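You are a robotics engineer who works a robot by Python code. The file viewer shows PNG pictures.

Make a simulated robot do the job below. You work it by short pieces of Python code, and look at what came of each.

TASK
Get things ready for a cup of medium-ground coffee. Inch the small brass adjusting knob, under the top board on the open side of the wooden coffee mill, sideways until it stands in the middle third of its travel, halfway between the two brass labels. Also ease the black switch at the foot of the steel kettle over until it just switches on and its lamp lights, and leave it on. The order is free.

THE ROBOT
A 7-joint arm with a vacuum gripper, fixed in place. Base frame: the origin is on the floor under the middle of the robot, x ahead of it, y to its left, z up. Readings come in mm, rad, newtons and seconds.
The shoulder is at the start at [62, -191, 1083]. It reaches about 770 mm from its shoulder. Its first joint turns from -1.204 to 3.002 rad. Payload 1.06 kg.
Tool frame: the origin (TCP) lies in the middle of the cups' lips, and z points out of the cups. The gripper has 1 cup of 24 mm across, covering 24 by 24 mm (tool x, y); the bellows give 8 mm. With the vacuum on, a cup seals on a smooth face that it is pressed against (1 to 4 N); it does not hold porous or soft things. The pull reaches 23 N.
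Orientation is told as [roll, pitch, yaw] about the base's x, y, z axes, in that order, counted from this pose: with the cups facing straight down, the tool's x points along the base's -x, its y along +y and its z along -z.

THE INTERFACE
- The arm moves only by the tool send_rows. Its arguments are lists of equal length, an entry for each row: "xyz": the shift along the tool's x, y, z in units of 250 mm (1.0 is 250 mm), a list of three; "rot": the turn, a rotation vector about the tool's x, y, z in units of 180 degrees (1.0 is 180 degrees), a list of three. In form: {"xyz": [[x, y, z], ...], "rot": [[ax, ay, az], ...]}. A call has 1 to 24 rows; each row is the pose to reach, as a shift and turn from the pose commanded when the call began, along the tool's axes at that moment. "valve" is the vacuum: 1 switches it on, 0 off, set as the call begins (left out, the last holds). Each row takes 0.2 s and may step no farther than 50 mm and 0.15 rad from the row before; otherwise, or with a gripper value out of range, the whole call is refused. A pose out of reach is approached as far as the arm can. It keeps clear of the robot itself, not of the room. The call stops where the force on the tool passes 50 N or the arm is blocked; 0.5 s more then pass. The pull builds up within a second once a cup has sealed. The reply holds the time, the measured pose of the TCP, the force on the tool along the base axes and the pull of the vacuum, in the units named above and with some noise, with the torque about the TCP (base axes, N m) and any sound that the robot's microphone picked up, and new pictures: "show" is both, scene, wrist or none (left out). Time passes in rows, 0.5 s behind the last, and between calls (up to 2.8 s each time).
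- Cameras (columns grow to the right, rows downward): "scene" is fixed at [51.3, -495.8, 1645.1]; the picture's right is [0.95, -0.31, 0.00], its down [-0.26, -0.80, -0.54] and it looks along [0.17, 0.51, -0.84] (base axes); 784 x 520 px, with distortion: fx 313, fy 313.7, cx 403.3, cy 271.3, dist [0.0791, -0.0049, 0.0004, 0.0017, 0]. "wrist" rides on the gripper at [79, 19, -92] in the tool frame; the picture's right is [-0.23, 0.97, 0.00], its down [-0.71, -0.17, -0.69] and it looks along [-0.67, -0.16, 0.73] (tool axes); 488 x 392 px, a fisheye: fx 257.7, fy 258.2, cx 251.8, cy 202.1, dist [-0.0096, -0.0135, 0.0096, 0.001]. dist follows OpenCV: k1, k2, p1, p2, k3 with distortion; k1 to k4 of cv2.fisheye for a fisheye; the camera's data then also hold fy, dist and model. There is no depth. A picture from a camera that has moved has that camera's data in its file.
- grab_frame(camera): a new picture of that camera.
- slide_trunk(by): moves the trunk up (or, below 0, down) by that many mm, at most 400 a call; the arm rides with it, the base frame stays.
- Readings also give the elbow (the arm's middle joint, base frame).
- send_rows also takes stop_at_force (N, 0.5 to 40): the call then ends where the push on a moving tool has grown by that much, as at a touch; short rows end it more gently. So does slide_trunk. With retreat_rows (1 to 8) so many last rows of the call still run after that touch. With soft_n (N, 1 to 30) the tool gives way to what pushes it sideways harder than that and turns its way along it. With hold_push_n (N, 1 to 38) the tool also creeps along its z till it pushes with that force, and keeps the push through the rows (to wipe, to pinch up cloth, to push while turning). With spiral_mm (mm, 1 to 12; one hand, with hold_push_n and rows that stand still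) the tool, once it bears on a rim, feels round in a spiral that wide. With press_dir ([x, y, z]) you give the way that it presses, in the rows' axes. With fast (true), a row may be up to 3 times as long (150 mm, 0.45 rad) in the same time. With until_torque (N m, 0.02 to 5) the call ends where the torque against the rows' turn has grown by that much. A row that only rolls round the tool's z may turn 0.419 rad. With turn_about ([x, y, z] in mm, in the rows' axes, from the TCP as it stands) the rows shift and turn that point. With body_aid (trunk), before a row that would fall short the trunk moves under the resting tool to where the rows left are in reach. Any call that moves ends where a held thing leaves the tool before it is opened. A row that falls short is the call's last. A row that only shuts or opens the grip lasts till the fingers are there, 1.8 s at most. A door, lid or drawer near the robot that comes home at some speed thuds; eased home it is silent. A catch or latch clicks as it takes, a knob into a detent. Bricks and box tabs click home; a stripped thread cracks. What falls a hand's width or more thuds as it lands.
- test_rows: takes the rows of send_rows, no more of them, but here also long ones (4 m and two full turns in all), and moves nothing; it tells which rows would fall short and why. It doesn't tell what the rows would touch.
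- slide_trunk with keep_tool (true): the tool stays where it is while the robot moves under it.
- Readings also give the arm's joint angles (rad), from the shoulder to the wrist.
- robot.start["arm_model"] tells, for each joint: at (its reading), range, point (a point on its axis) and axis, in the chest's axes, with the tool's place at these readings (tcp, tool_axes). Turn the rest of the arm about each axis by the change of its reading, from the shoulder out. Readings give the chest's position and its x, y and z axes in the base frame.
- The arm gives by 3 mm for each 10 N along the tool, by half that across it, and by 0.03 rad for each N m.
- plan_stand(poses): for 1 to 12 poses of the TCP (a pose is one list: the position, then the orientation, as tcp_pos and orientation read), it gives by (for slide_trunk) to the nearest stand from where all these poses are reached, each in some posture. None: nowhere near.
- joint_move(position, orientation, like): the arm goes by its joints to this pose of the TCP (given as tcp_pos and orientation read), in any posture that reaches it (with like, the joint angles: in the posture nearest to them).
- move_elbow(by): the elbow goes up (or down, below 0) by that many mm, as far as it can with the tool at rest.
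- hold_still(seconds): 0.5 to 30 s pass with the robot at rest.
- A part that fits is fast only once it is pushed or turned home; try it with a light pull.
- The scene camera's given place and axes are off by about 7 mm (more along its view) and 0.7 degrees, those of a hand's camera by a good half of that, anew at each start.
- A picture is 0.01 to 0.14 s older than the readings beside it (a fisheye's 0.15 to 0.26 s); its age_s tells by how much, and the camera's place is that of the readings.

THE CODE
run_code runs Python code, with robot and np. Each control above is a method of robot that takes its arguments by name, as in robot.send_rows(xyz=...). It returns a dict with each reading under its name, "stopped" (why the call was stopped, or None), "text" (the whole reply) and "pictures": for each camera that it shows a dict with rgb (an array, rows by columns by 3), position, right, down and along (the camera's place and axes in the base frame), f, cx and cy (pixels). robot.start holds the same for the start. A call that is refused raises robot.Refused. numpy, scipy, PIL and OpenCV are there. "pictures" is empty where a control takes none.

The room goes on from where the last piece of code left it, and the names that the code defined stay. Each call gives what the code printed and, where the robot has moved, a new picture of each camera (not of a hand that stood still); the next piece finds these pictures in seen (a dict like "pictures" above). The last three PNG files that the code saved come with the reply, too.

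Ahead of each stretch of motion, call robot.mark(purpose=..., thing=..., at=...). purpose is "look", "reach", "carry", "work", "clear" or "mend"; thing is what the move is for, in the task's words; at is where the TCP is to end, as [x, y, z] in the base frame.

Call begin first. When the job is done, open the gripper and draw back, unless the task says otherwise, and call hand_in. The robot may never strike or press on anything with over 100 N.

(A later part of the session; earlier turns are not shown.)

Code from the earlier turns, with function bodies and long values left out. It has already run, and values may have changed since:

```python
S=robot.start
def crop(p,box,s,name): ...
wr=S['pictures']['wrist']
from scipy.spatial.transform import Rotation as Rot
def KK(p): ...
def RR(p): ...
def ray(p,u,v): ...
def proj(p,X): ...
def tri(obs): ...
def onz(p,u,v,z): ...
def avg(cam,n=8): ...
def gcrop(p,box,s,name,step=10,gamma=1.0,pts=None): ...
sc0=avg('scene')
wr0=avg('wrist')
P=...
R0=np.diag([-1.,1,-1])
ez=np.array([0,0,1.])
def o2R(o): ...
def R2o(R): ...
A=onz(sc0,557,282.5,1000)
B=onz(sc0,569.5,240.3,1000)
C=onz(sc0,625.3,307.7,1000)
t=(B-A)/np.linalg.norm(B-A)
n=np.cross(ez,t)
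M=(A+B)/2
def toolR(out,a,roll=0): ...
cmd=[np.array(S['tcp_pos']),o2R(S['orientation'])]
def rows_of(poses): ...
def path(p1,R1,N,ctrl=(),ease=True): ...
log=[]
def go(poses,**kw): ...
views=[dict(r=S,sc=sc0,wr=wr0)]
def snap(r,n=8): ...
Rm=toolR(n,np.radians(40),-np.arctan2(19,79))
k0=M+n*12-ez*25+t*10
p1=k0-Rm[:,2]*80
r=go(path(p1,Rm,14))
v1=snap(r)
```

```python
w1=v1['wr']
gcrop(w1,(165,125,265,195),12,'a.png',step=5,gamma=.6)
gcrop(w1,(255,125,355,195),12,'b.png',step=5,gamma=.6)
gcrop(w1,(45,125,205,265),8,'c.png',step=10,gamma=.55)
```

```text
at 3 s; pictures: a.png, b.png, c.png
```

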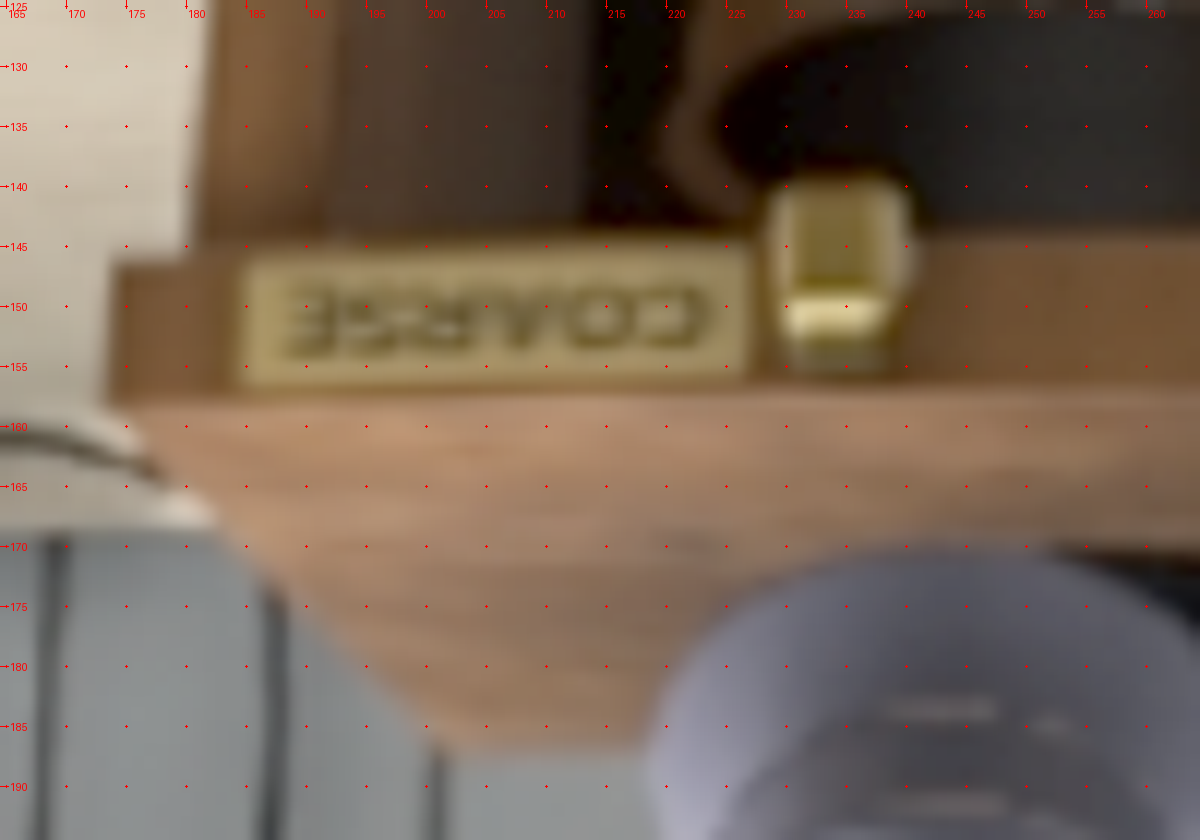

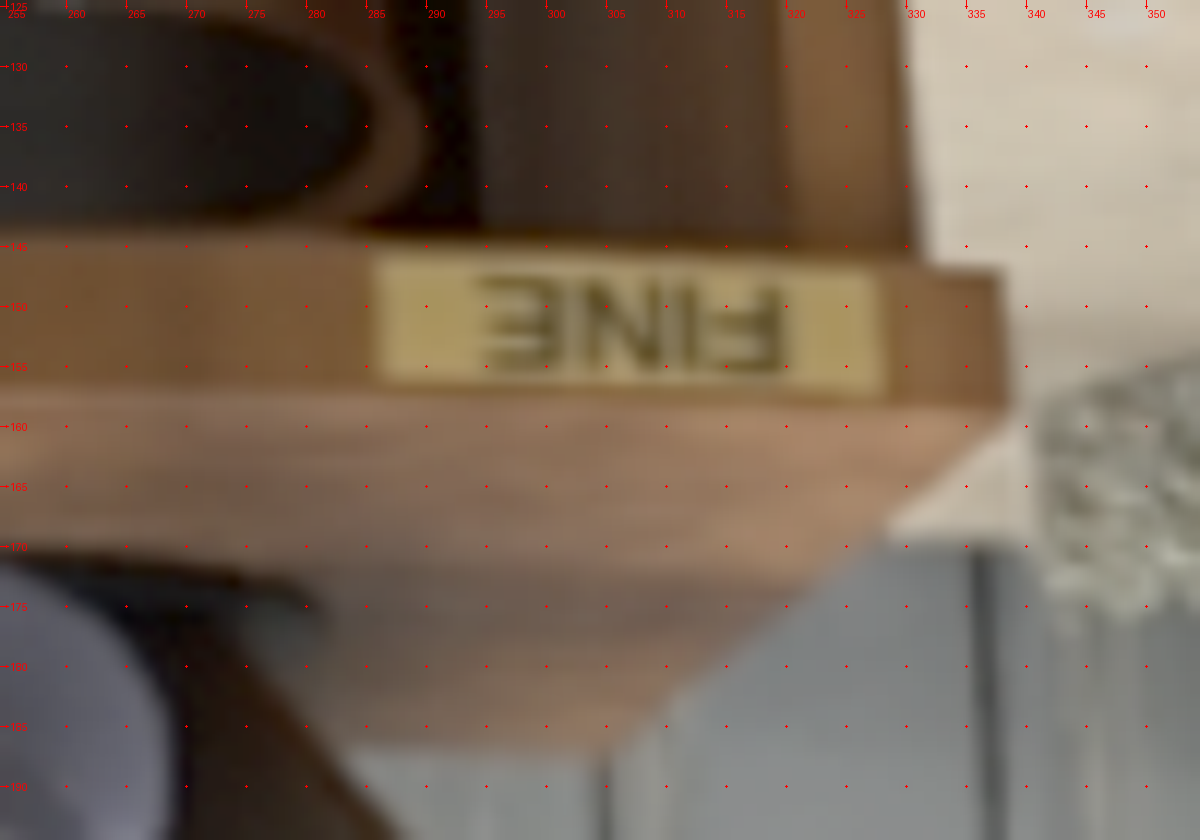

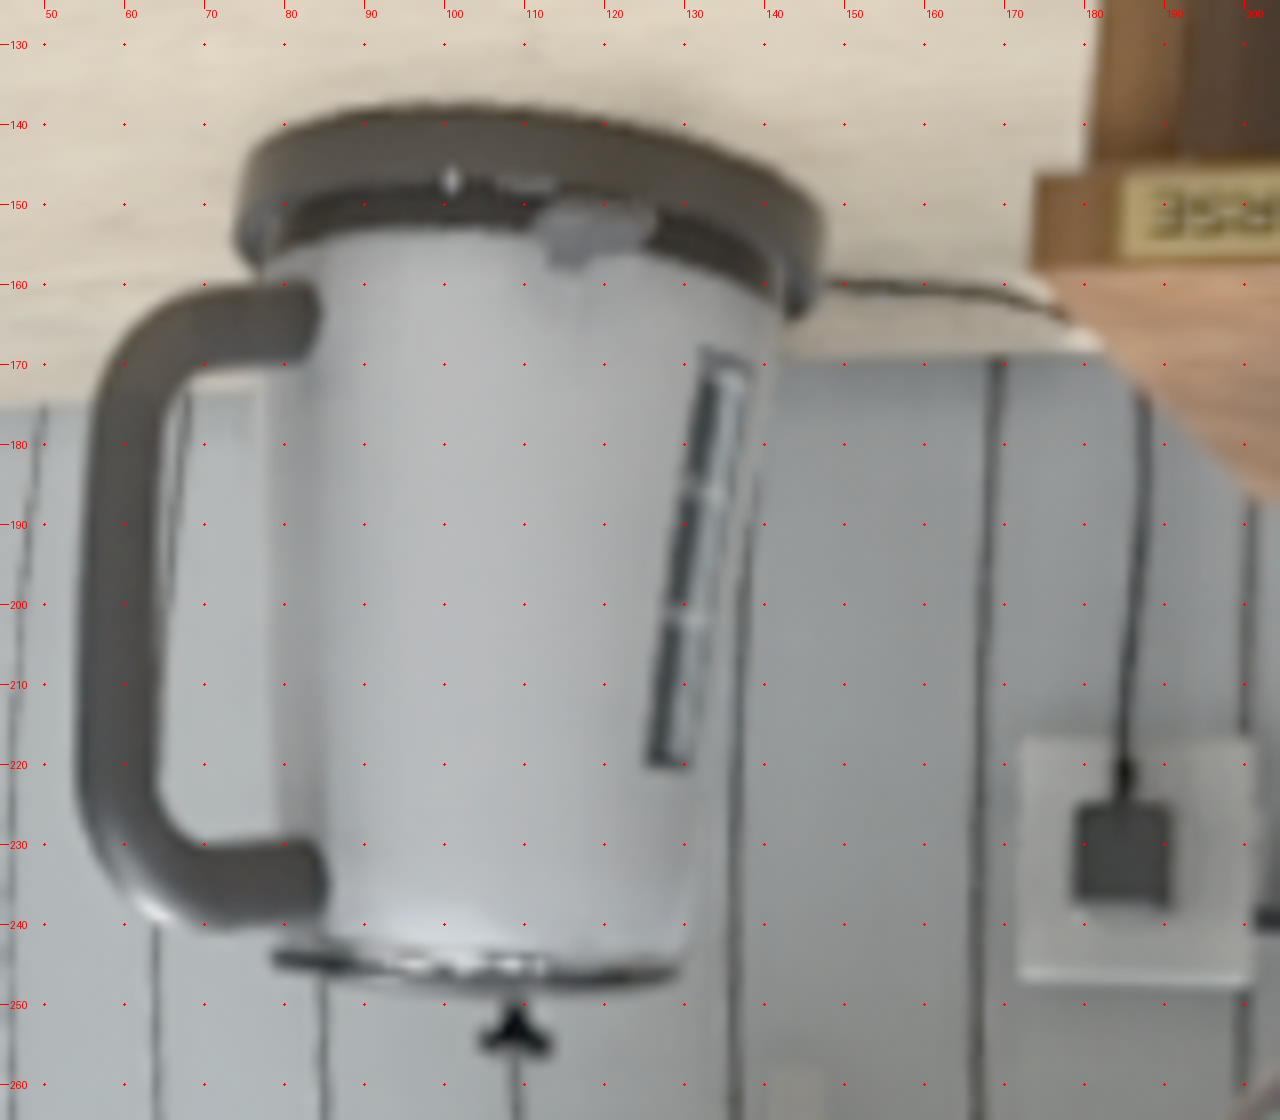

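```python
gcrop(w1,(170,35,345,95),8,'a.png',step=5,gamma=.7)
gcrop(sc0,(542,235,582,290),18,'b.png',step=5,gamma=.8)
gcrop(wr0,(85,290,135,340),16,'c.png',step=5,gamma=1.2)
```

```text
at 3 s; pictures: a.png, b.png, c.png
```

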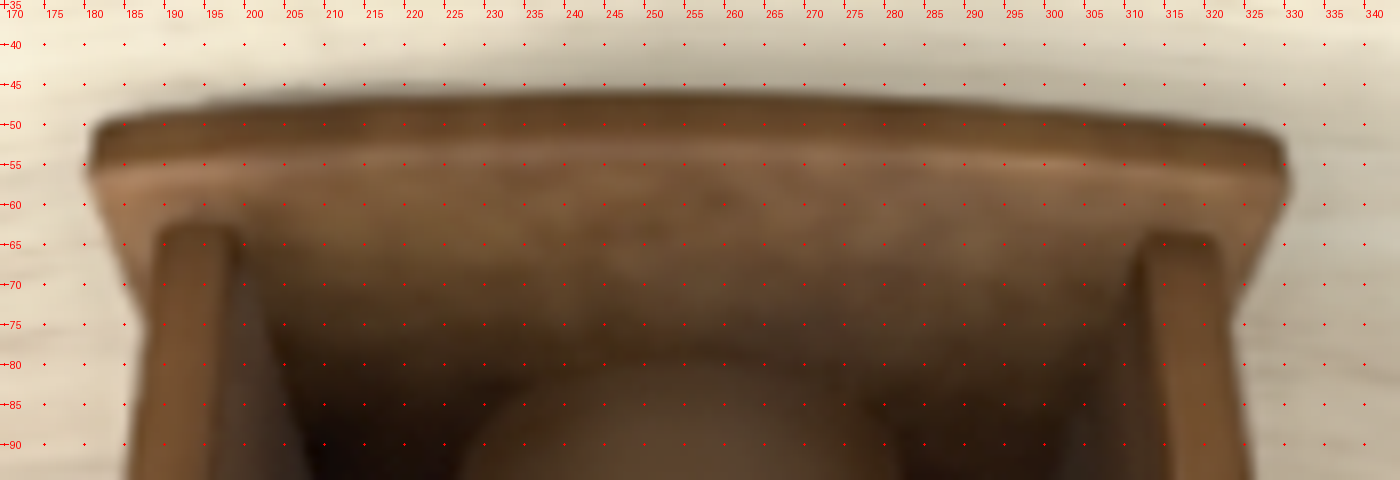

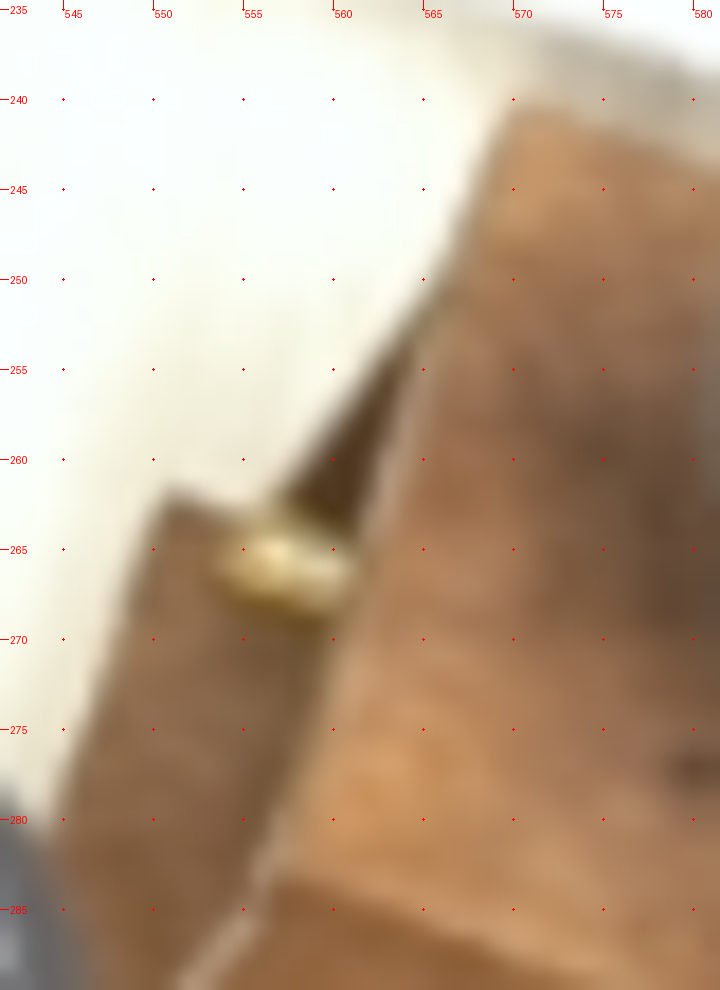

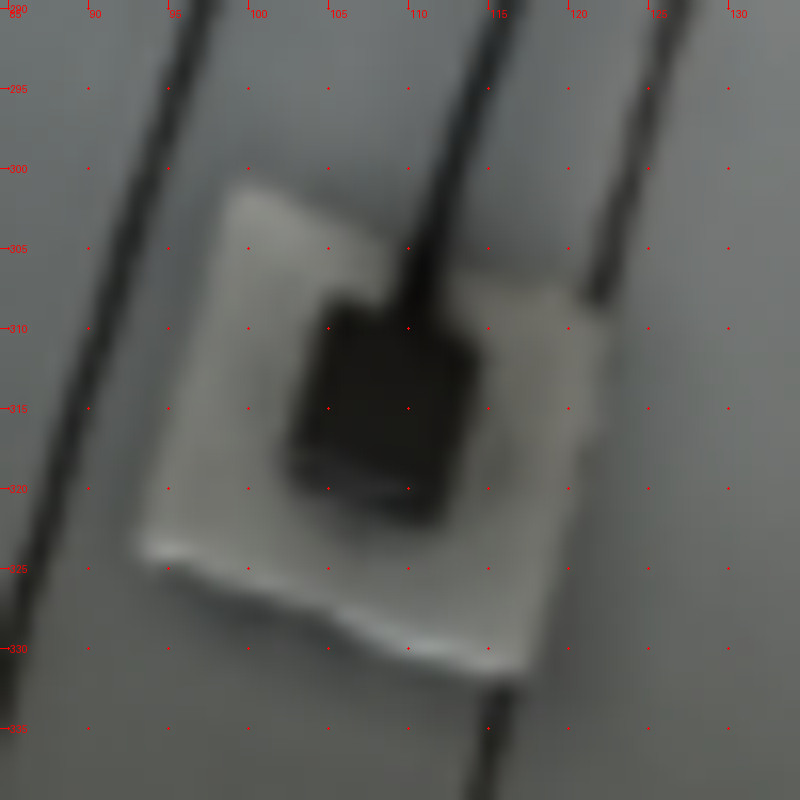

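```python
gcrop(wr0,(150,160,330,392),5,'a.png',step=10,gamma=.7)
gcrop(sc0,(390,130,490,215),11,'b.png',step=5,gamma=.8)
gcrop(w1,(0,0,488,392),3,'c.png',step=20,gamma=.7)
for v in views:
    R=o2R(v['r']['orientation']); p=np.array(v['r']['tcp_pos']); print(R.T@(v['wr']['position']-p)); print(R.T@RR(v['wr']))
```

```text
[ 78.293  18.3   -92.622]
[[-0.234 -0.708 -0.666]
 [ 0.972 -0.17  -0.16 ]
 [ 0.    -0.685  0.728]]
[ 77.688  18.541 -88.991]
[[-0.236 -0.705 -0.669]
 [ 0.972 -0.172 -0.161]
 [-0.002 -0.688  0.726]]
at 3 s; pictures: a.png, b.png, c.png
```

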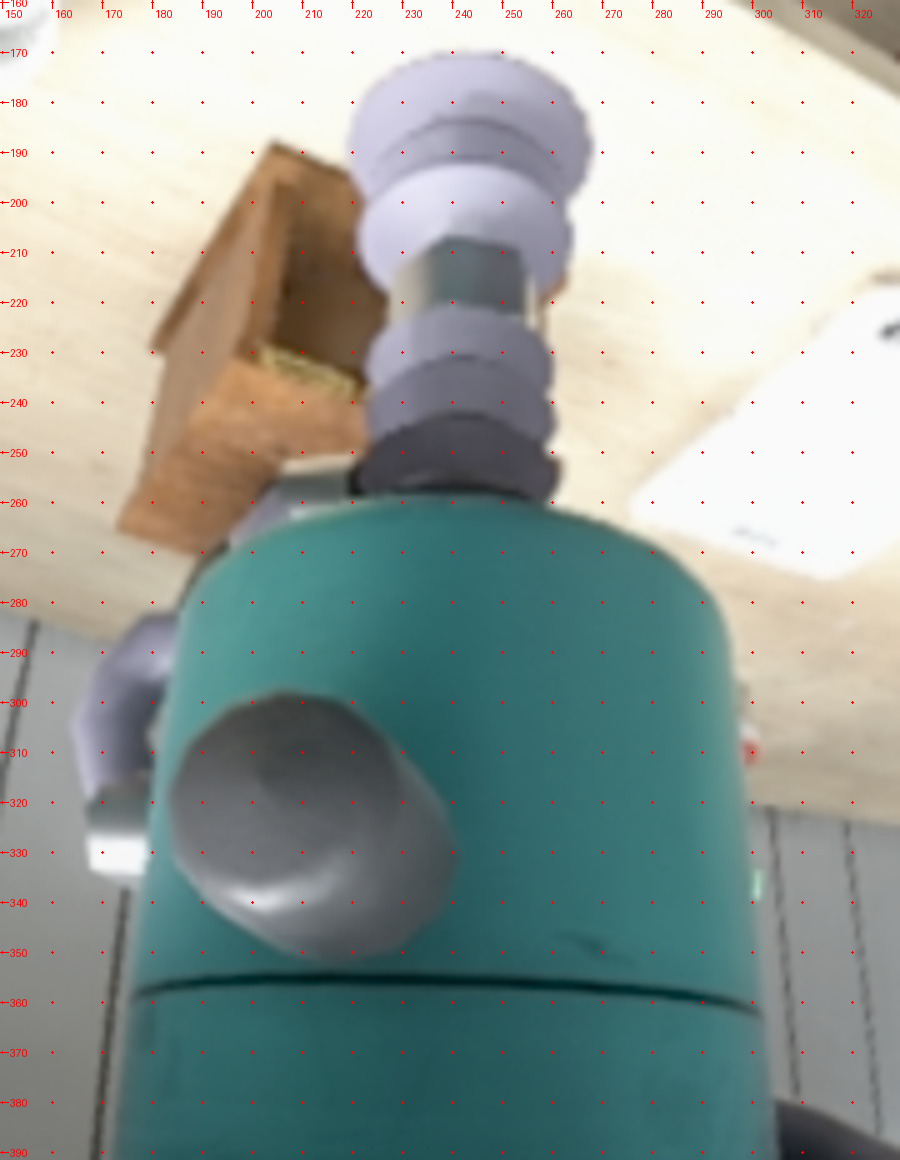

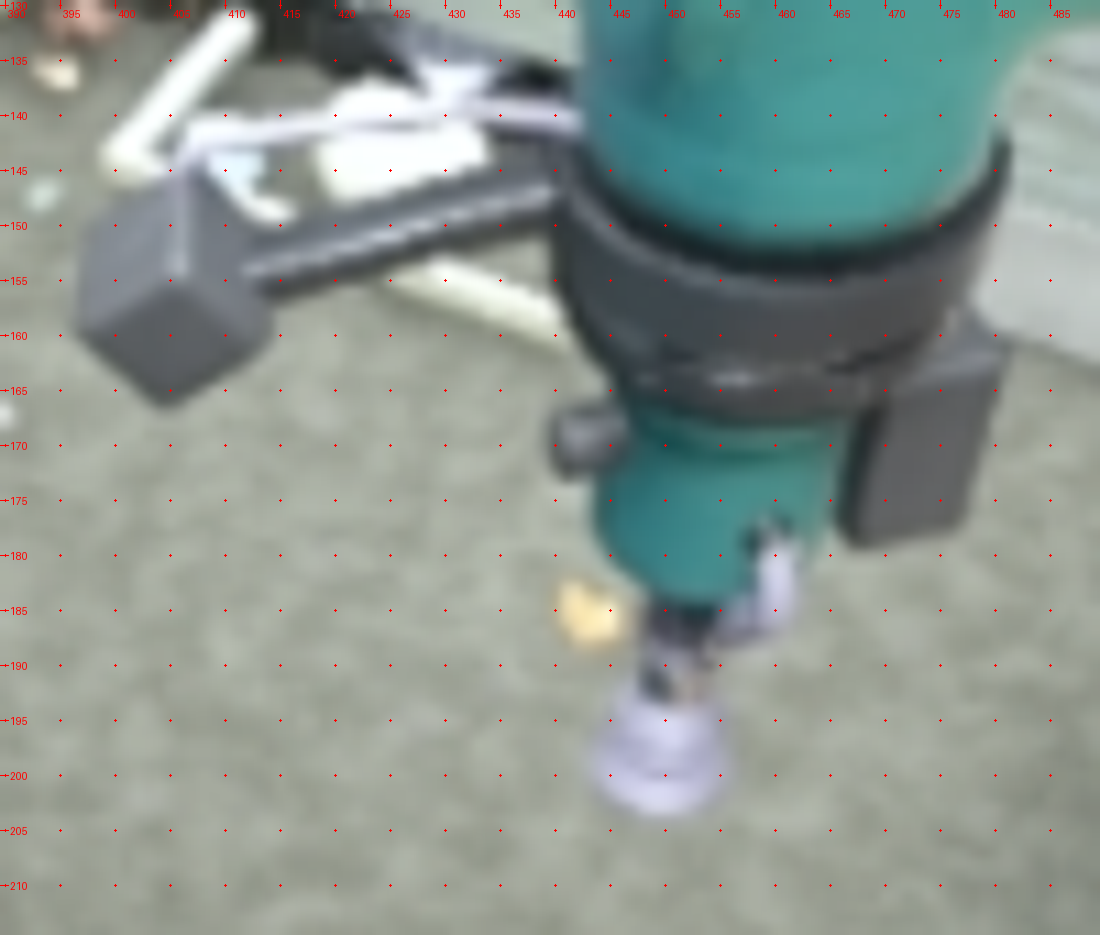

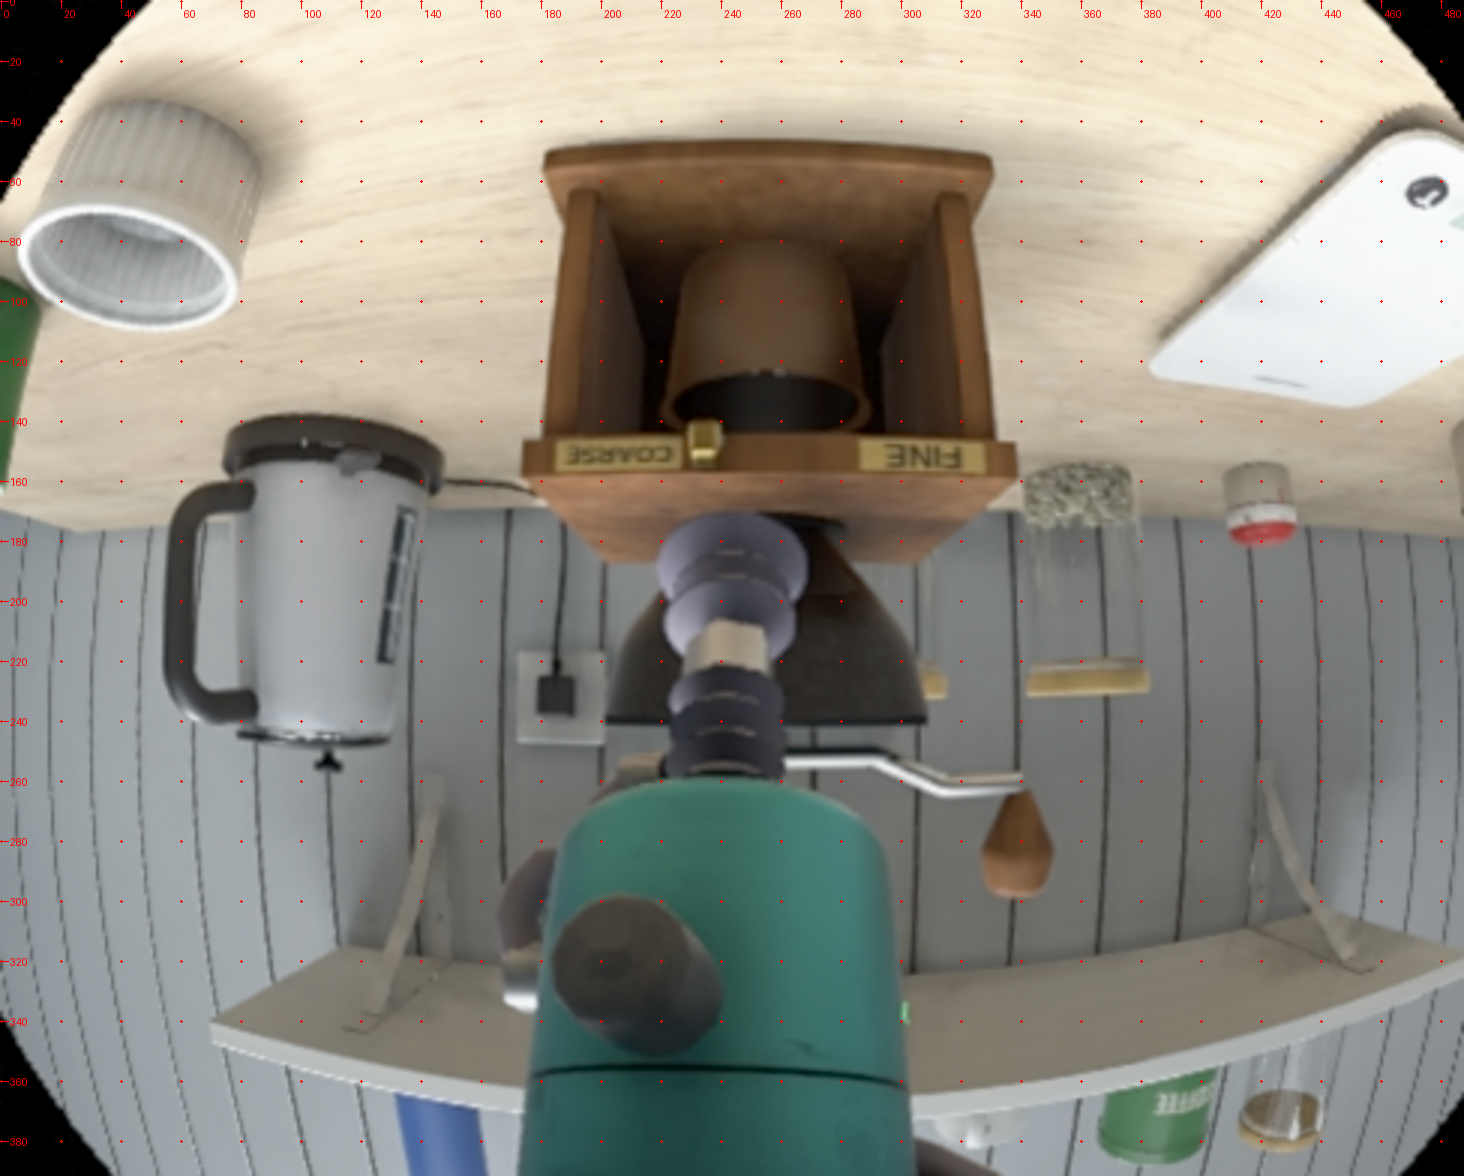

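```python
print('cmd',cmd[0],R2o(cmd[1]),'cam exp',cmd[0]+cmd[1]@[78.5,18.8,-92])
for i in range(6):
    p=robot.grab_frame(camera='wrist')['pictures']['wrist']; print(p['position'],p['along'],p['right'],p['age_s'])
print(w1['position'],wr0['position'],wr['position'],seen['wrist']['position'])
```

```text
cmd [ 523.694 -141.454 1036.284] [-0.194 -0.675 -0.476] cam exp [ 437.66   -56.411 1054.874]
[ 439.7  -57.5 1056.1] [ 0.708 -0.696 -0.118] [0.701 0.713 0.001] 0.192
[ 439.7  -57.5 1056.1] [ 0.708 -0.696 -0.118] [0.701 0.713 0.001] 0.192
[ 439.7  -57.5 1056.1] [ 0.708 -0.696 -0.118] [0.701 0.713 0.001] 0.192
[ 439.7  -57.5 1056.1] [ 0.708 -0.696 -0.118] [0.701 0.713 0.001] 0.192
[ 439.7  -57.5 1056.1] [ 0.708 -0.696 -0.118] [0.701 0.713 0.001] 0.192
[ 439.7  -57.5 1056.1] [ 0.708 -0.696 -0.118] [0.701 0.713 0.001] 0.192
[ 439.7  -57.5 1056.1] [ 218.   -66.4 1287.2] [ 218.   -66.4 1287.2] [ 439.7  -57.5 1056.1]
at 3 s; pictures: none, as the robot has not moved
```

```python
from scipy.optimize import least_squares
views[0]['cmd']=(np.array(S['tcp_pos']),o2R([0,0,0])); views[1]['cmd']=(cmd[0].copy(),cmd[1].copy())
c0=np.array([78.7,18.9,-92.]); U,_,Vt=np.linalg.svd(R0.T@RR(wr0)); Rc0=U@Vt
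def toolpose(v):
    pc,Rc=v['cmd']; pm=np.array(v['r']['tcp_pos']); Rm_=o2R(v['r']['orientation'])
    U,_,Vt=np.linalg.svd(RR(v['wr'])@Rc0.T); Rw=U@Vt
    R=Rot.from_matrix([Rc,Rm_,Rw]).mean().as_matrix()
    return (pc+pm+v['wr']['position']-R@c0)/3,R
def mk(base,pos,R):
    p=dict(base); p['position']=pos; p['right'],p['down'],p['along']=R.T; return p
# mill points: (st,sn,level)
millobs={(-1,1,'top'):{'s':(557,282.7),0:(195.7,232),1:(173.2,158.3)},(1,1,'top'):{'s':(569.9,239.6),1:(339,158.7)},
(-1,-1,'top'):{'s':(625.3,307.7),0:(172.3,265.7),1:(201.7,187.3)},(1,-1,'top'):{1:(305.5,187.6)},
(-1,1,'und'):{1:(173.7,146.2)},(1,1,'und'):{1:(338.2,146.8)},(-1,-1,'und'):{'s':(622.7,310.7)},
(-1,1,'base'):{1:(180.3,56.3)},(1,1,'base'):{'s':(550.6,261.3),1:(331,57.3)},(-1,-1,'base'):{'s':(600.2,328),0:(179.3,229.5)},
(-1,1,'tab'):{1:(181.2,49.8),0:(204.2,187)},(1,1,'tab'):{1:(329.8,51)}}
free={'sockA':{0:(93,324.3),1:(171.8,247.3)},'sockB':{0:(117.7,332),1:(201,248.2)},'sockC':{0:(98.7,300.7),1:(172,216.5)},
'lidknob':{0:(57,297.5),1:(109,254.8)},'scalebtn':{'s':(544.6,217.6),0:(329,226),1:(475,63.5)},
'panh':{'s':(555.5,149.8),0:(406,258)},'corner':{'s':(573.7,79),0:(463.5,271)},
'crank':{'s':(634.5,209.3),1:(338.7,284)},'red':{'s':(703.5,209.5),1:(420,177.5)},
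'ram':{'s':(513.3,342),0:(140,158.3),1:(42.5,88.3)},'mug':{'s':(515,414.8),0:(49.5,153.5)},'logo':{'s':(608.5,225),0:(300.5,266.7),1:(426.5,127)}}
cupedge=[(218.7,189),(268.7,189.5),(243.5,170),(225,176.4),(260,174.8)]
body=[((175.5,360),(302,362)),((180.8,305),(296,305)),((172.5,388),(304.5,388))]
def unpack(x):
    nv=len(views); d={}
    d['s']=mk(sc0,sc0['position']+x[0:3],Rot.from_rotvec(x[3:6]/1000).as_matrix()@RR(sc0))
    c=c0+x[6:9]; Rc=Rot.from_rotvec(x[9:12]/1000).as_matrix()@Rc0; d['tool']=mk(wr0,c,Rc)
    d['m']=x[12:24]; i=24
    for k,v in enumerate(views):
        p,R=v['tp']; p=p+x[i:i+3]; R=Rot.from_rotvec(x[i+3:i+6]/1000).as_matrix()@R; i+=6
        d[k]=mk(v['wr'],p+R@c,R@Rc); d['T',k]=(p,R)
    d['pts']={k:x[i+3*j:i+3*j+3] for j,k in enumerate(free)}
    return d
def millframe(m):
    t=np.array([np.cos(m[2]/100),np.sin(m[2]/100),0]); n=np.cross(ez,t); return np.array([m[0],m[1],m[5]])+n*m[4],t,n
def millpt(m,key):
    st,sn,l=key; _,t,n=millframe(m)
    w,dd=(m[3],m[4]) if l in('top','und') else (m[9],m[10])
    return np.array([m[0],m[1],{'top':m[5],'und':m[6],'base':m[7],'tab':m[8]}[l]])+t*st*w+n*sn*dd
tcpobs={0:(449.5,198.7)}
def res(x,verbose=False):
    d=unpack(x); o=[x[0:3]/7,x[3:6]/12,x[6:9]/4,x[9:12]/8]
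    for k in range(len(views)): o+=[x[24+6*k:27+6*k]/0.8,x[27+6*k:30+6*k]/3]
    for key,ob in list(millobs.items())+list(free.items()):
        X=d['pts'][key] if key in free else millpt(d['m'],key)
        for c,uv in ob.items():
            e=proj(d[c],X)[0]-uv; o.append(e/(1.0 if key in('crank','red','ram','mug','panh') else .5))
            if verbose and np.abs(e).max()>.8: print(key,c,e)
    for uv in cupedge: o.append([(np.linalg.norm(onz(d['tool'],*uv,-0.3)[:2])-12)/.4])
    for pr in body:
        for uv in pr:
            p,dd=ray(d['tool'],*uv); nn=np.cross(dd,ez); o.append([(abs(p@nn)/np.linalg.norm(nn)-d['m'][11])/.3])
    for k,uv in tcpobs.items(): o.append((proj(d['s'],d['T',k][0])[0]-uv)/.6)
    return np.concatenate(o)
def bundle():
    for v in views: v['tp']=toolpose(v)
    cam=lambda c: sc0 if c=='s' else views[c]['wr']
    x=np.r_[np.zeros(12),[612,-243,79,70,70,1000,990,890,880,72,72,20],np.zeros(6*len(views)),np.concatenate([tri([(cam(c),*uv) for c,uv in ob.items()])[0] for ob in free.values()])]
    s=least_squares(res,x,loss='soft_l1',f_scale=1.5,x_scale=1.0,diff_step=None); res(s.x,True)
    sd=np.sqrt(np.diag(np.linalg.inv(s.jac.T@s.jac)))
    print('cost',s.cost,len(s.fun)-len(x)); print('cams',s.x[:12]); print('mill',s.x[12:24]); print('sd',sd[12:24]); print(s.x[24:24+6*len(views)].reshape(-1,6))
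    return unpack(s.x)
D=bundle(); M,t,n=millframe(D['m']); print(M,t,n); print(D['pts'])
def mf(X): return np.array([(X-M)@t,(X-M)@n,X[2]-M[2]])
for a,b in [((557,265.7),(234.3,147.5)),((560,266.2),(234.3,153)),((553.5,265.7),(234.3,140))]:
    X,e=tri([(D['s'],*a),(D[1],*b)]); print(X,mf(X),e)
```

```text
(-1, -1, 'top') 1 [ 0.997 -0.081]
ram s [ 0.518 -1.358]
ram 0 [-1.946  0.045]
cost 18.297219590801355 59
cams [  7.713   3.466   1.949  -8.012 -12.176  -4.305   0.894   4.545  -4.403   1.716  -5.792   0.683]
mill [ 638.445 -243.208   78.628   71.793   72.092  996.77   985.653  889.245  880.428   75.149   76.428   19.363]
sd [1.841 1.962 0.556 0.526 0.687 1.154 1.17  1.7   1.788 0.594 0.837 0.282]
[[ 0.101 -0.182  0.108 -1.147 -2.173 -0.112]
 [-0.184  0.137 -0.133  0.99   1.127 -0.242]]
[ 587.422 -192.276  996.77 ] [0.706 0.708 0.   ] [-0.708  0.706  0.   ]
{'sockA': array([ 776.438, -696.783, 1104.259]), 'sockB': array([ 832.399, -634.526, 1102.959]), 'sockC': array([ 780.816, -706.449, 1017.601]), 'lidknob': array([ 579.058, -636.393, 1116.547]), 'scalebtn': array([703.247,  12.091, 897.354]), 'panh': array([862.622, 241.439, 941.401]), 'corner': array([1276.256,  714.812,  873.748]), 'crank': array([ 707.231, -176.998, 1119.482]), 'red': array([1112.619, -126.387,  933.939]), 'ram': array([ 404.34 , -322.895,  919.377]), 'mug': array([ 308.062, -467.378,  968.497]), 'logo': array([867.113, -73.382, 897.45 ])}
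[ 567.62  -198.651  991.08 ] [-18.502   9.511  -5.69 ] [0.6, 0.6]
[ 571.691 -203.259  993.731] [-18.887   3.374  -3.04 ] [0.7, 0.7]
[ 563.141 -194.007  986.82 ] [-18.379  15.963  -9.951] [0.9, 0.9]
at 3 s; pictures: none, as the robot has not moved
```

```python
gcrop(w1,(218,130,252,164),28,'a.png',step=2,gamma=.55)
gcrop(sc0,(546,254,570,278),36,'b.png',step=2,gamma=.8)
def onn(p,u,v,nn):
    o,d=ray(p,u,v); return mf(o+d*((M+n*nn-o)@n)/(d@n))
for uv in [(184.5,151),(227,150),(285.7,151),(328,152)]: print('label',onn(D[1],*uv,0.3))
for nn in (3,8,12,16,20):
    print(nn,[onn(D[1],234.3,v,nn)[2].round(1) for v in (139.2,149,152.3,155.6)],onn(D[1],228.3,146,nn)[0],onn(D[1],240.6,146,nn)[0])
for uv in [(553,265.5),(557,265),(561,266),(556,262.7),(559,268.7)]:
    o,d=ray(D['s'],*uv); print(uv,[mf(o+d*((M+t*tt-o)@t)/(d@t)) for tt in(-23,-18.5,-14)])
print(mf(D[1]['position']),mf(D['s']['position']))
```

```text
label [-61.486   0.3    -6.19 ]
label [-24.776   0.3    -6.203]
label [24.464  0.3   -5.532]
label [61.667  0.3   -5.823]
3 [np.float64(-14.8), np.float64(-6.1), np.float64(-3.2), np.float64(-0.4)] -23.51914621459924 -13.295786348917527
8 [np.float64(-12.9), np.float64(-4.5), np.float64(-1.7), np.float64(1.1)] -23.063704925360586 -13.092137461261562
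12 [np.float64(-11.4), np.float64(-3.1), np.float64(-0.4), np.float64(2.4)] -22.699351893969688 -12.929218351136749
16 [np.float64(-9.9), np.float64(-1.8), np.float64(0.9), np.float64(3.6)] -22.334998862578868 -12.766299241011854
20 [np.float64(-8.4), np.float64(-0.5), np.float64(2.2), np.float64(4.8)] -21.97064583118793 -12.603380130887123
(553, 265.5) [array([-23.   ,  18.472,  -5.793]), array([-18.5  ,  17.324, -11.04 ]), array([-14.   ,  16.176, -16.287])]
(557, 265) [array([-23.   ,  11.784,   1.043]), array([-18.5  ,  10.583,  -4.15 ]), array([-14.   ,   9.382,  -9.342])]
(561, 266) [array([-23.   ,   3.051,   2.631]), array([-18.5  ,   1.78 ,  -2.549]), array([-14.   ,   0.509,  -7.728])]
(556, 262.7) [array([-23.   ,  16.911,   7.665]), array([-18.5  ,  15.751,   2.526]), array([-14.   ,  14.591,  -2.614])]
(559, 268.7) [array([-23.   ,   2.708,  -9.261]), array([-18.5  ,   1.434, -14.535]), array([-14.  ,   0.16, -19.81])]
[ -5.027 206.012  61.545] [-585.672  161.987  650.278]
at 3 s; pictures: a.png, b.png
```

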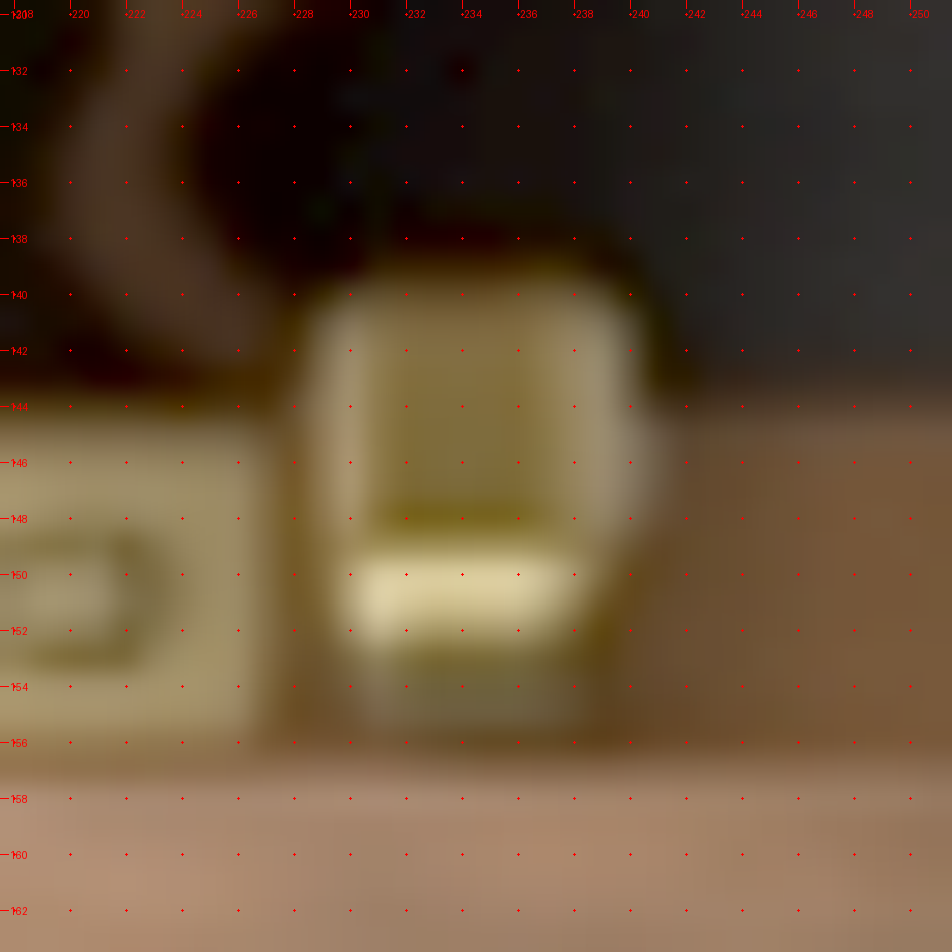

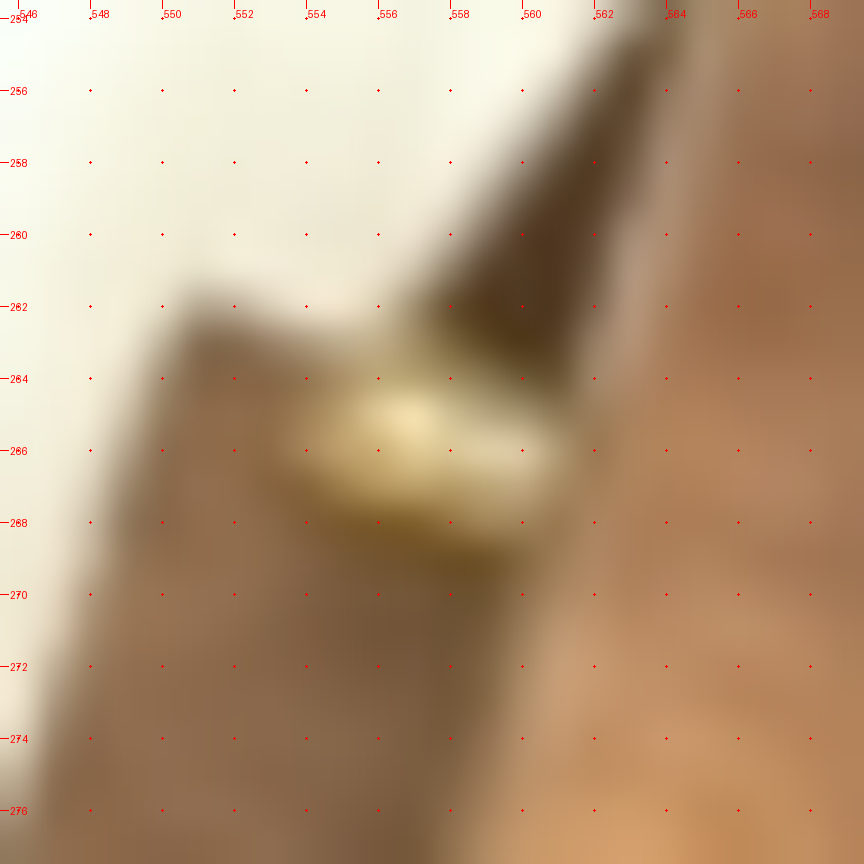

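```python
def wf(a,b,c): return M+t*a+n*b+ez*c
Rm=toolR(n,np.radians(58),-np.arctan2(19,79))
p2=wf(-42,11,-6.5)-Rm[:,2]*16
ps=path(p2,Rm,8)
print(robot.test_rows(**rows_of(ps+[(wf(-40,11,-6.5),Rm),(wf(-10,11,-6.5),Rm)]))['text'])
robot.mark(purpose='reach',thing='brass adjusting knob of the coffee mill',at=p2.tolist())
r=go(ps)
v2=snap(r); v2['cmd']=(cmd[0].copy(),cmd[1].copy()); w2=v2['wr']
gcrop(w2,(140,120,300,220),8,'a.png',step=5,gamma=.6)
gcrop(w2,(290,120,450,220),8,'b.png',step=5,gamma=.6)
gcrop(w2,(0,0,488,392),3,'c.png',step=20,gamma=.7)
print(p2)
```

```text
every row is in reach
time_s: 5.2
tcp_pos: [540.3, -202.9, 1001.1]
orientation: [-0.358, -0.966, -0.358]
contact_force: [-0.1, -0.4, 0.2]
moment: [-0.03, 0.04, 0.0]
pull: 0.1
joint angles: [2.512, 0.562, -1.983, 1.745, -2.169, 1.688, -1.484]
elbow: [307.2, -331.0, 1192.6]
joints allow a turn about the tool's z of: [4.712, -1.571]
trunk travel left (down, up): [-378.0, 115.0]
chest position: [44.7, 0.8, 1091.2]
chest axes: [[0.8877, 0.0, -0.4604], [0.0, 1.0, 0.0001], [0.4604, -0.0001, 0.8877]]
[ 540.362 -204.644  998.749]
at 5 s; pictures: scene, wrist, a.png, b.png, c.png
```

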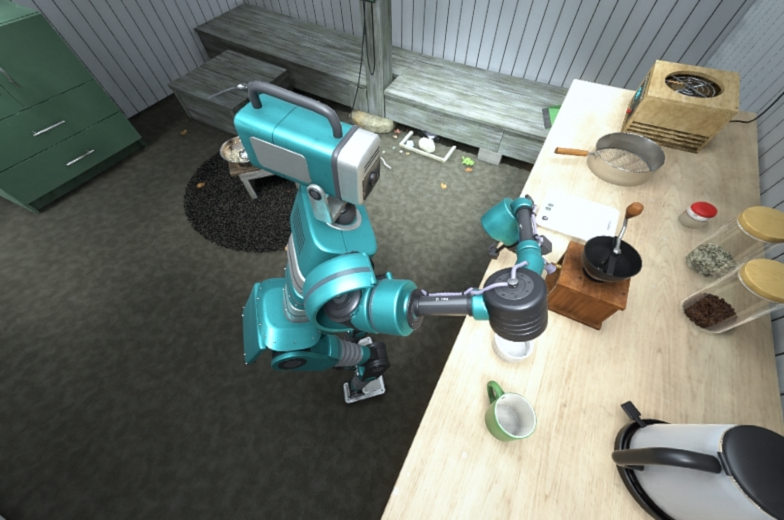

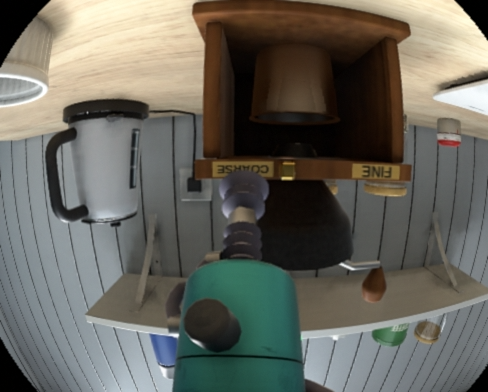

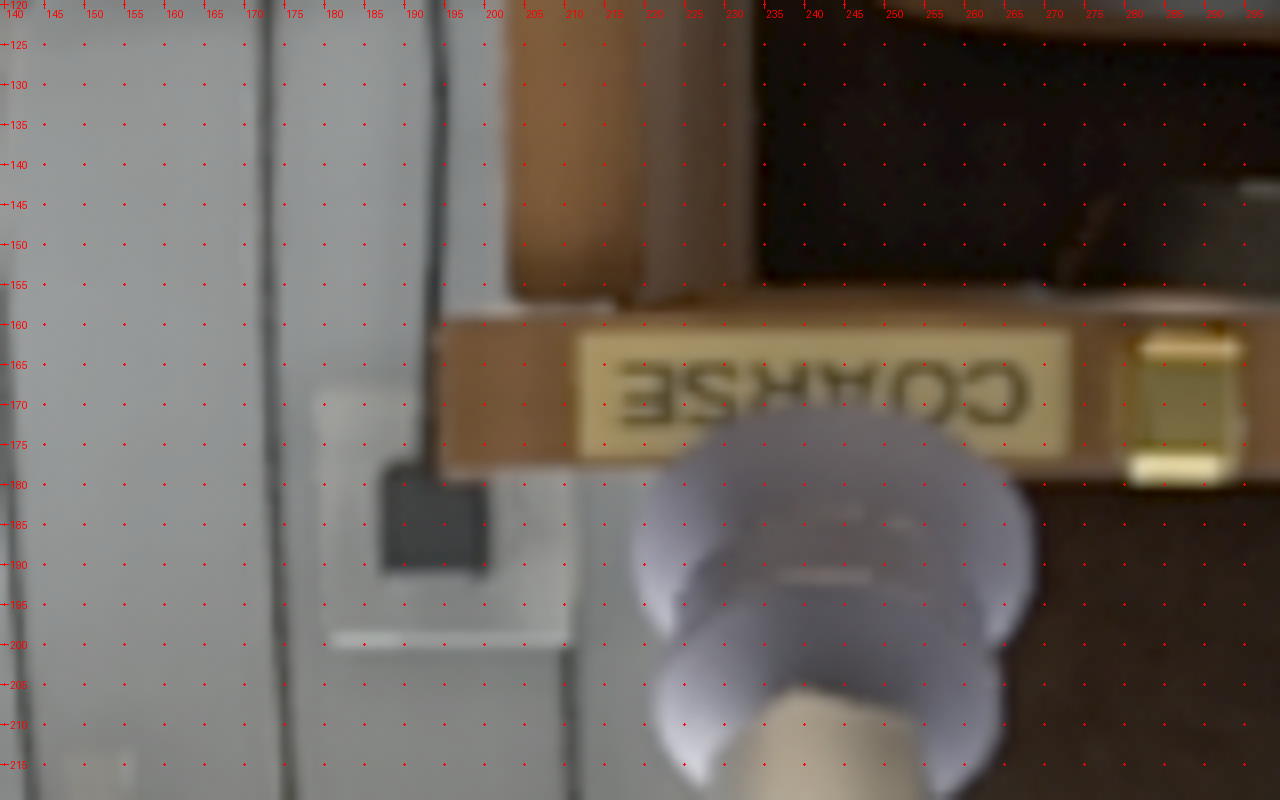

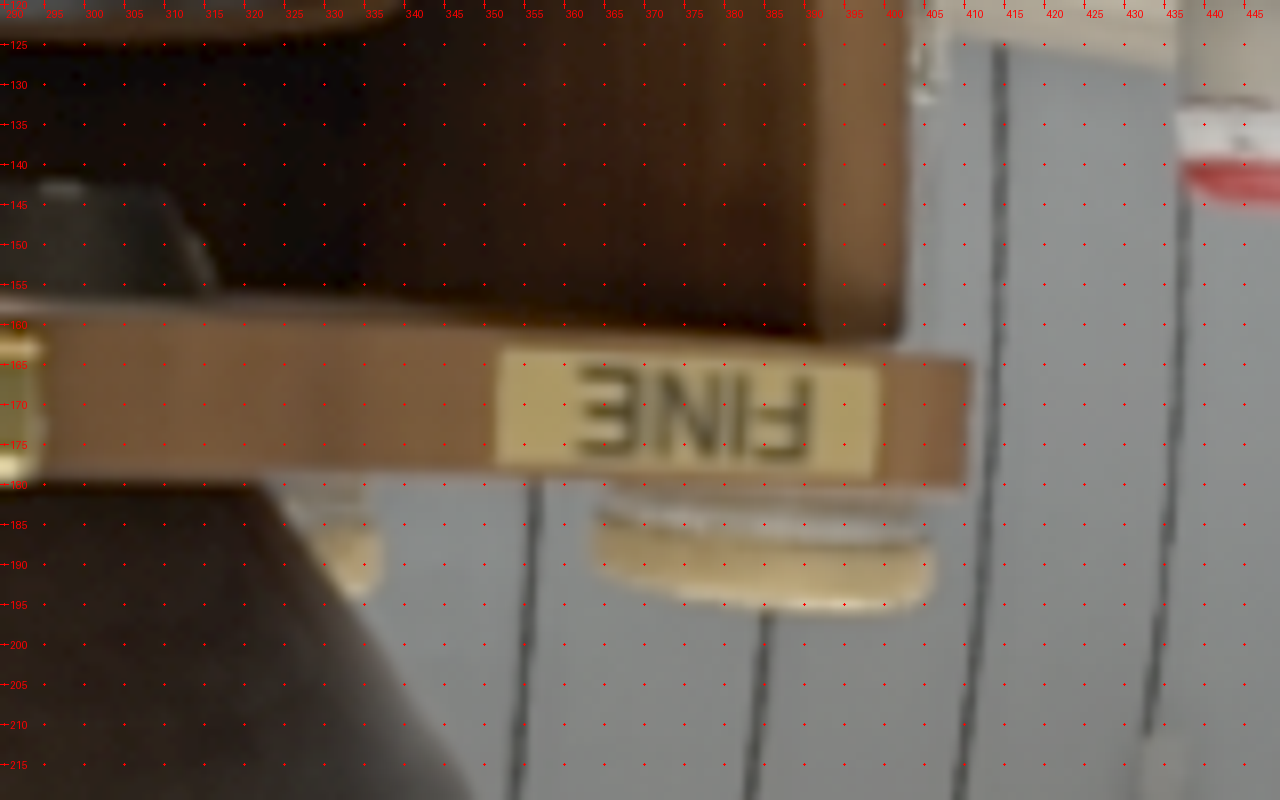

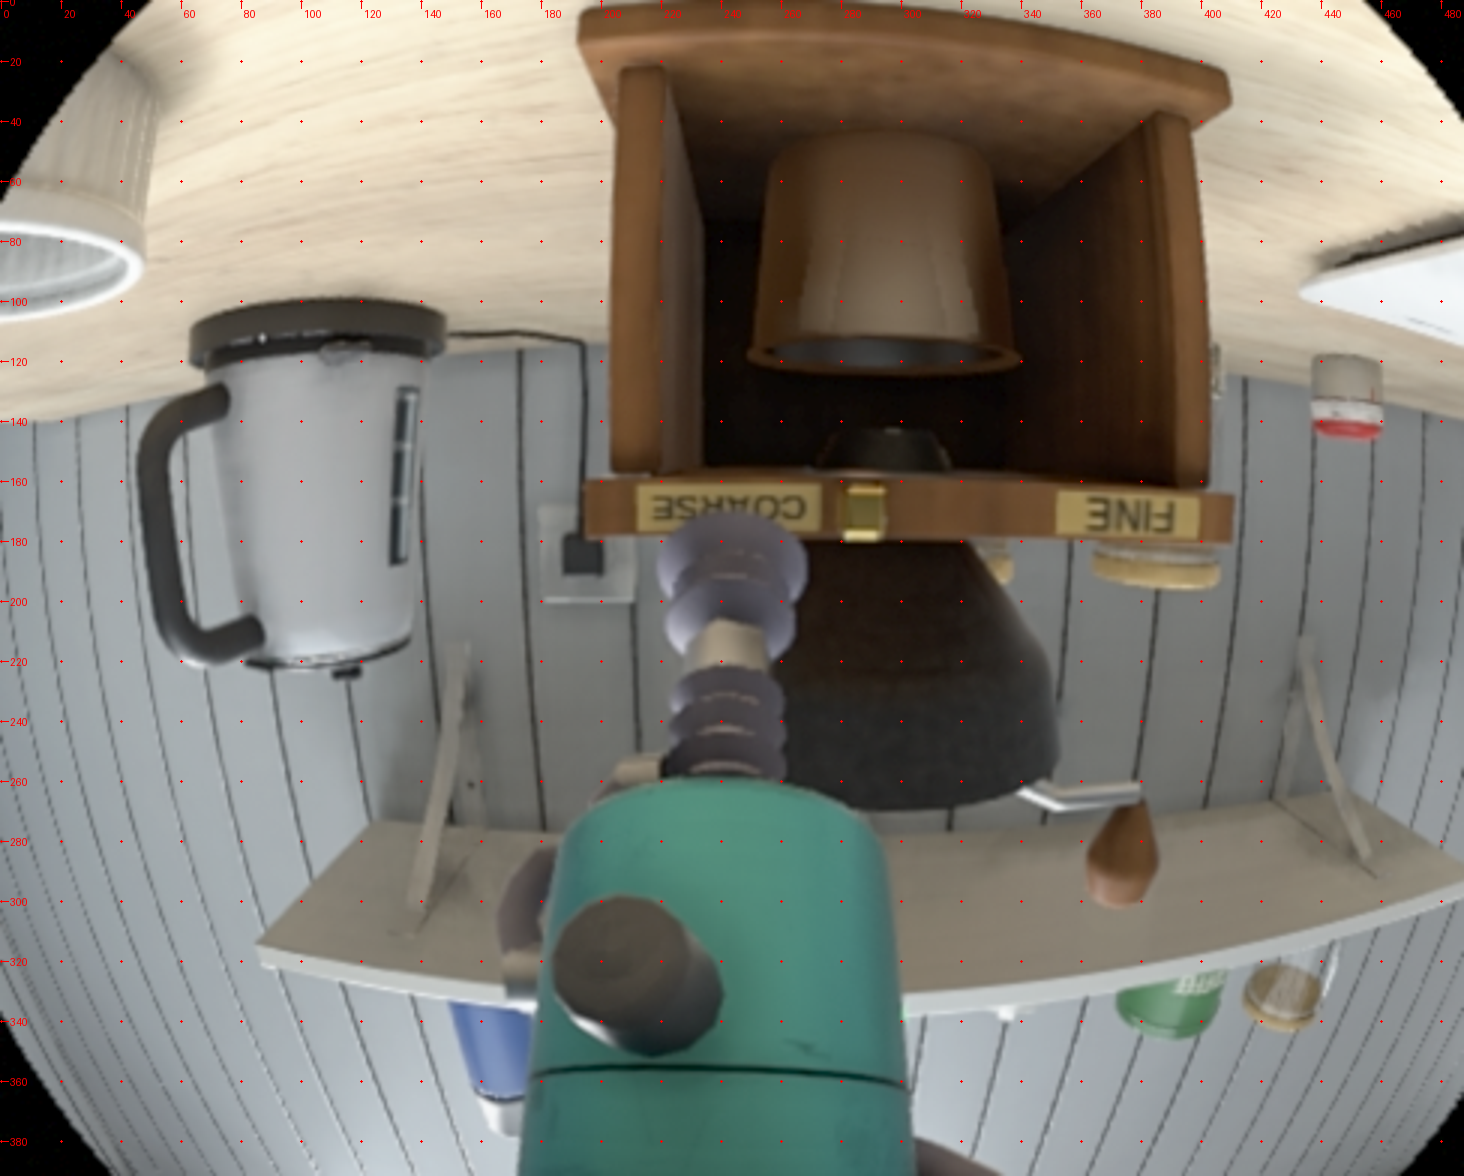

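```python
for key,uv in {(-1,1,'top'):(194.2,179),(1,1,'top'):(410.3,180.8),(-1,1,'und'):(194.3,159.3),(1,1,'und'):(411,164.3),(1,1,'base'):(410.3,33.7),(-1,1,'base'):(192.3,14.5)}.items(): millobs[key][2]=uv
free['sockA'][2]=(180.7,200.3); free['sockB'][2]=(211.3,200.3); free['sockC'][2]=(178.7,168.3)
free['crank'][2]=(373.3,286.3)
free['l1']={1:(184.5,151.5),2:(211.6,168.8)}; free['l2']={1:(227,150.5),2:(273.3,168.5)}; free['l3']={1:(285.8,151),2:(351.6,170.3)}; free['l4']={1:(328.1,152),2:(399.2,172.2)}
free['knobface']={1:(234,144.5),2:(287.7,170.3)}
D=bundle(); M,t,n=millframe(D['m']); print(M,t,n)
for k in('l1','l2','l3','l4','knobface'): print(k,mf(D['pts'][k]))
print('tcp',mf(D['T',2][0]),mf(cmd[0]),mf(np.array(r['tcp_pos'])))
ring=[D['T',2][0]+D['T',2][1]@[12*np.cos(a),12*np.sin(a),0] for a in np.linspace(0,6.28,12)]
gcrop(v2['sc'],(520,230,580,290),16,'a.png',step=5,gamma=.8,pts=proj(D['s'],ring))
gcrop(w2,(85,95,145,135),18,'b.png',step=5,gamma=.7)
```

```text
(-1, -1, 'top') 1 [ 0.917 -0.198]
ram s [ 0.413 -1.352]
ram 0 [-1.968 -0.031]
cost 24.942942335778746 84
cams [  5.858   2.385   3.22   -8.07  -13.264  -5.473   1.409   4.818  -5.202   1.961  -5.821   1.945]
mill [ 639.191 -244.312   78.52    72.245   72.261  996.957  985.375  889.338  880.226   75.224   76.808   19.496]
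sd [1.523 1.67  0.456 0.462 0.661 0.716 0.722 1.143 1.313 0.531 0.77  0.267]
[[ 0.03  -0.264  0.16  -1.433 -2.83  -0.004]
 [ 0.414 -0.497 -0.177 -0.697  0.43  -0.722]
 [-0.535  0.837 -0.024  2.225  1.047  0.393]]
[ 588.105 -193.205  996.957] [0.707 0.707 0.   ] [-0.707  0.707  0.   ]
l1 [-61.56    0.68   -5.831]
l2 [-24.703   0.843  -5.823]
l3 [24.821  1.054 -5.623]
l4 [61.908  0.403 -5.815]
knobface [-18.024  15.501  -5.918]
tcp [-41.523  27.071   2.61 ] [-41.853  25.663   1.792] [-40.664  26.94    4.143]
at 5 s; pictures: a.png, b.png
```

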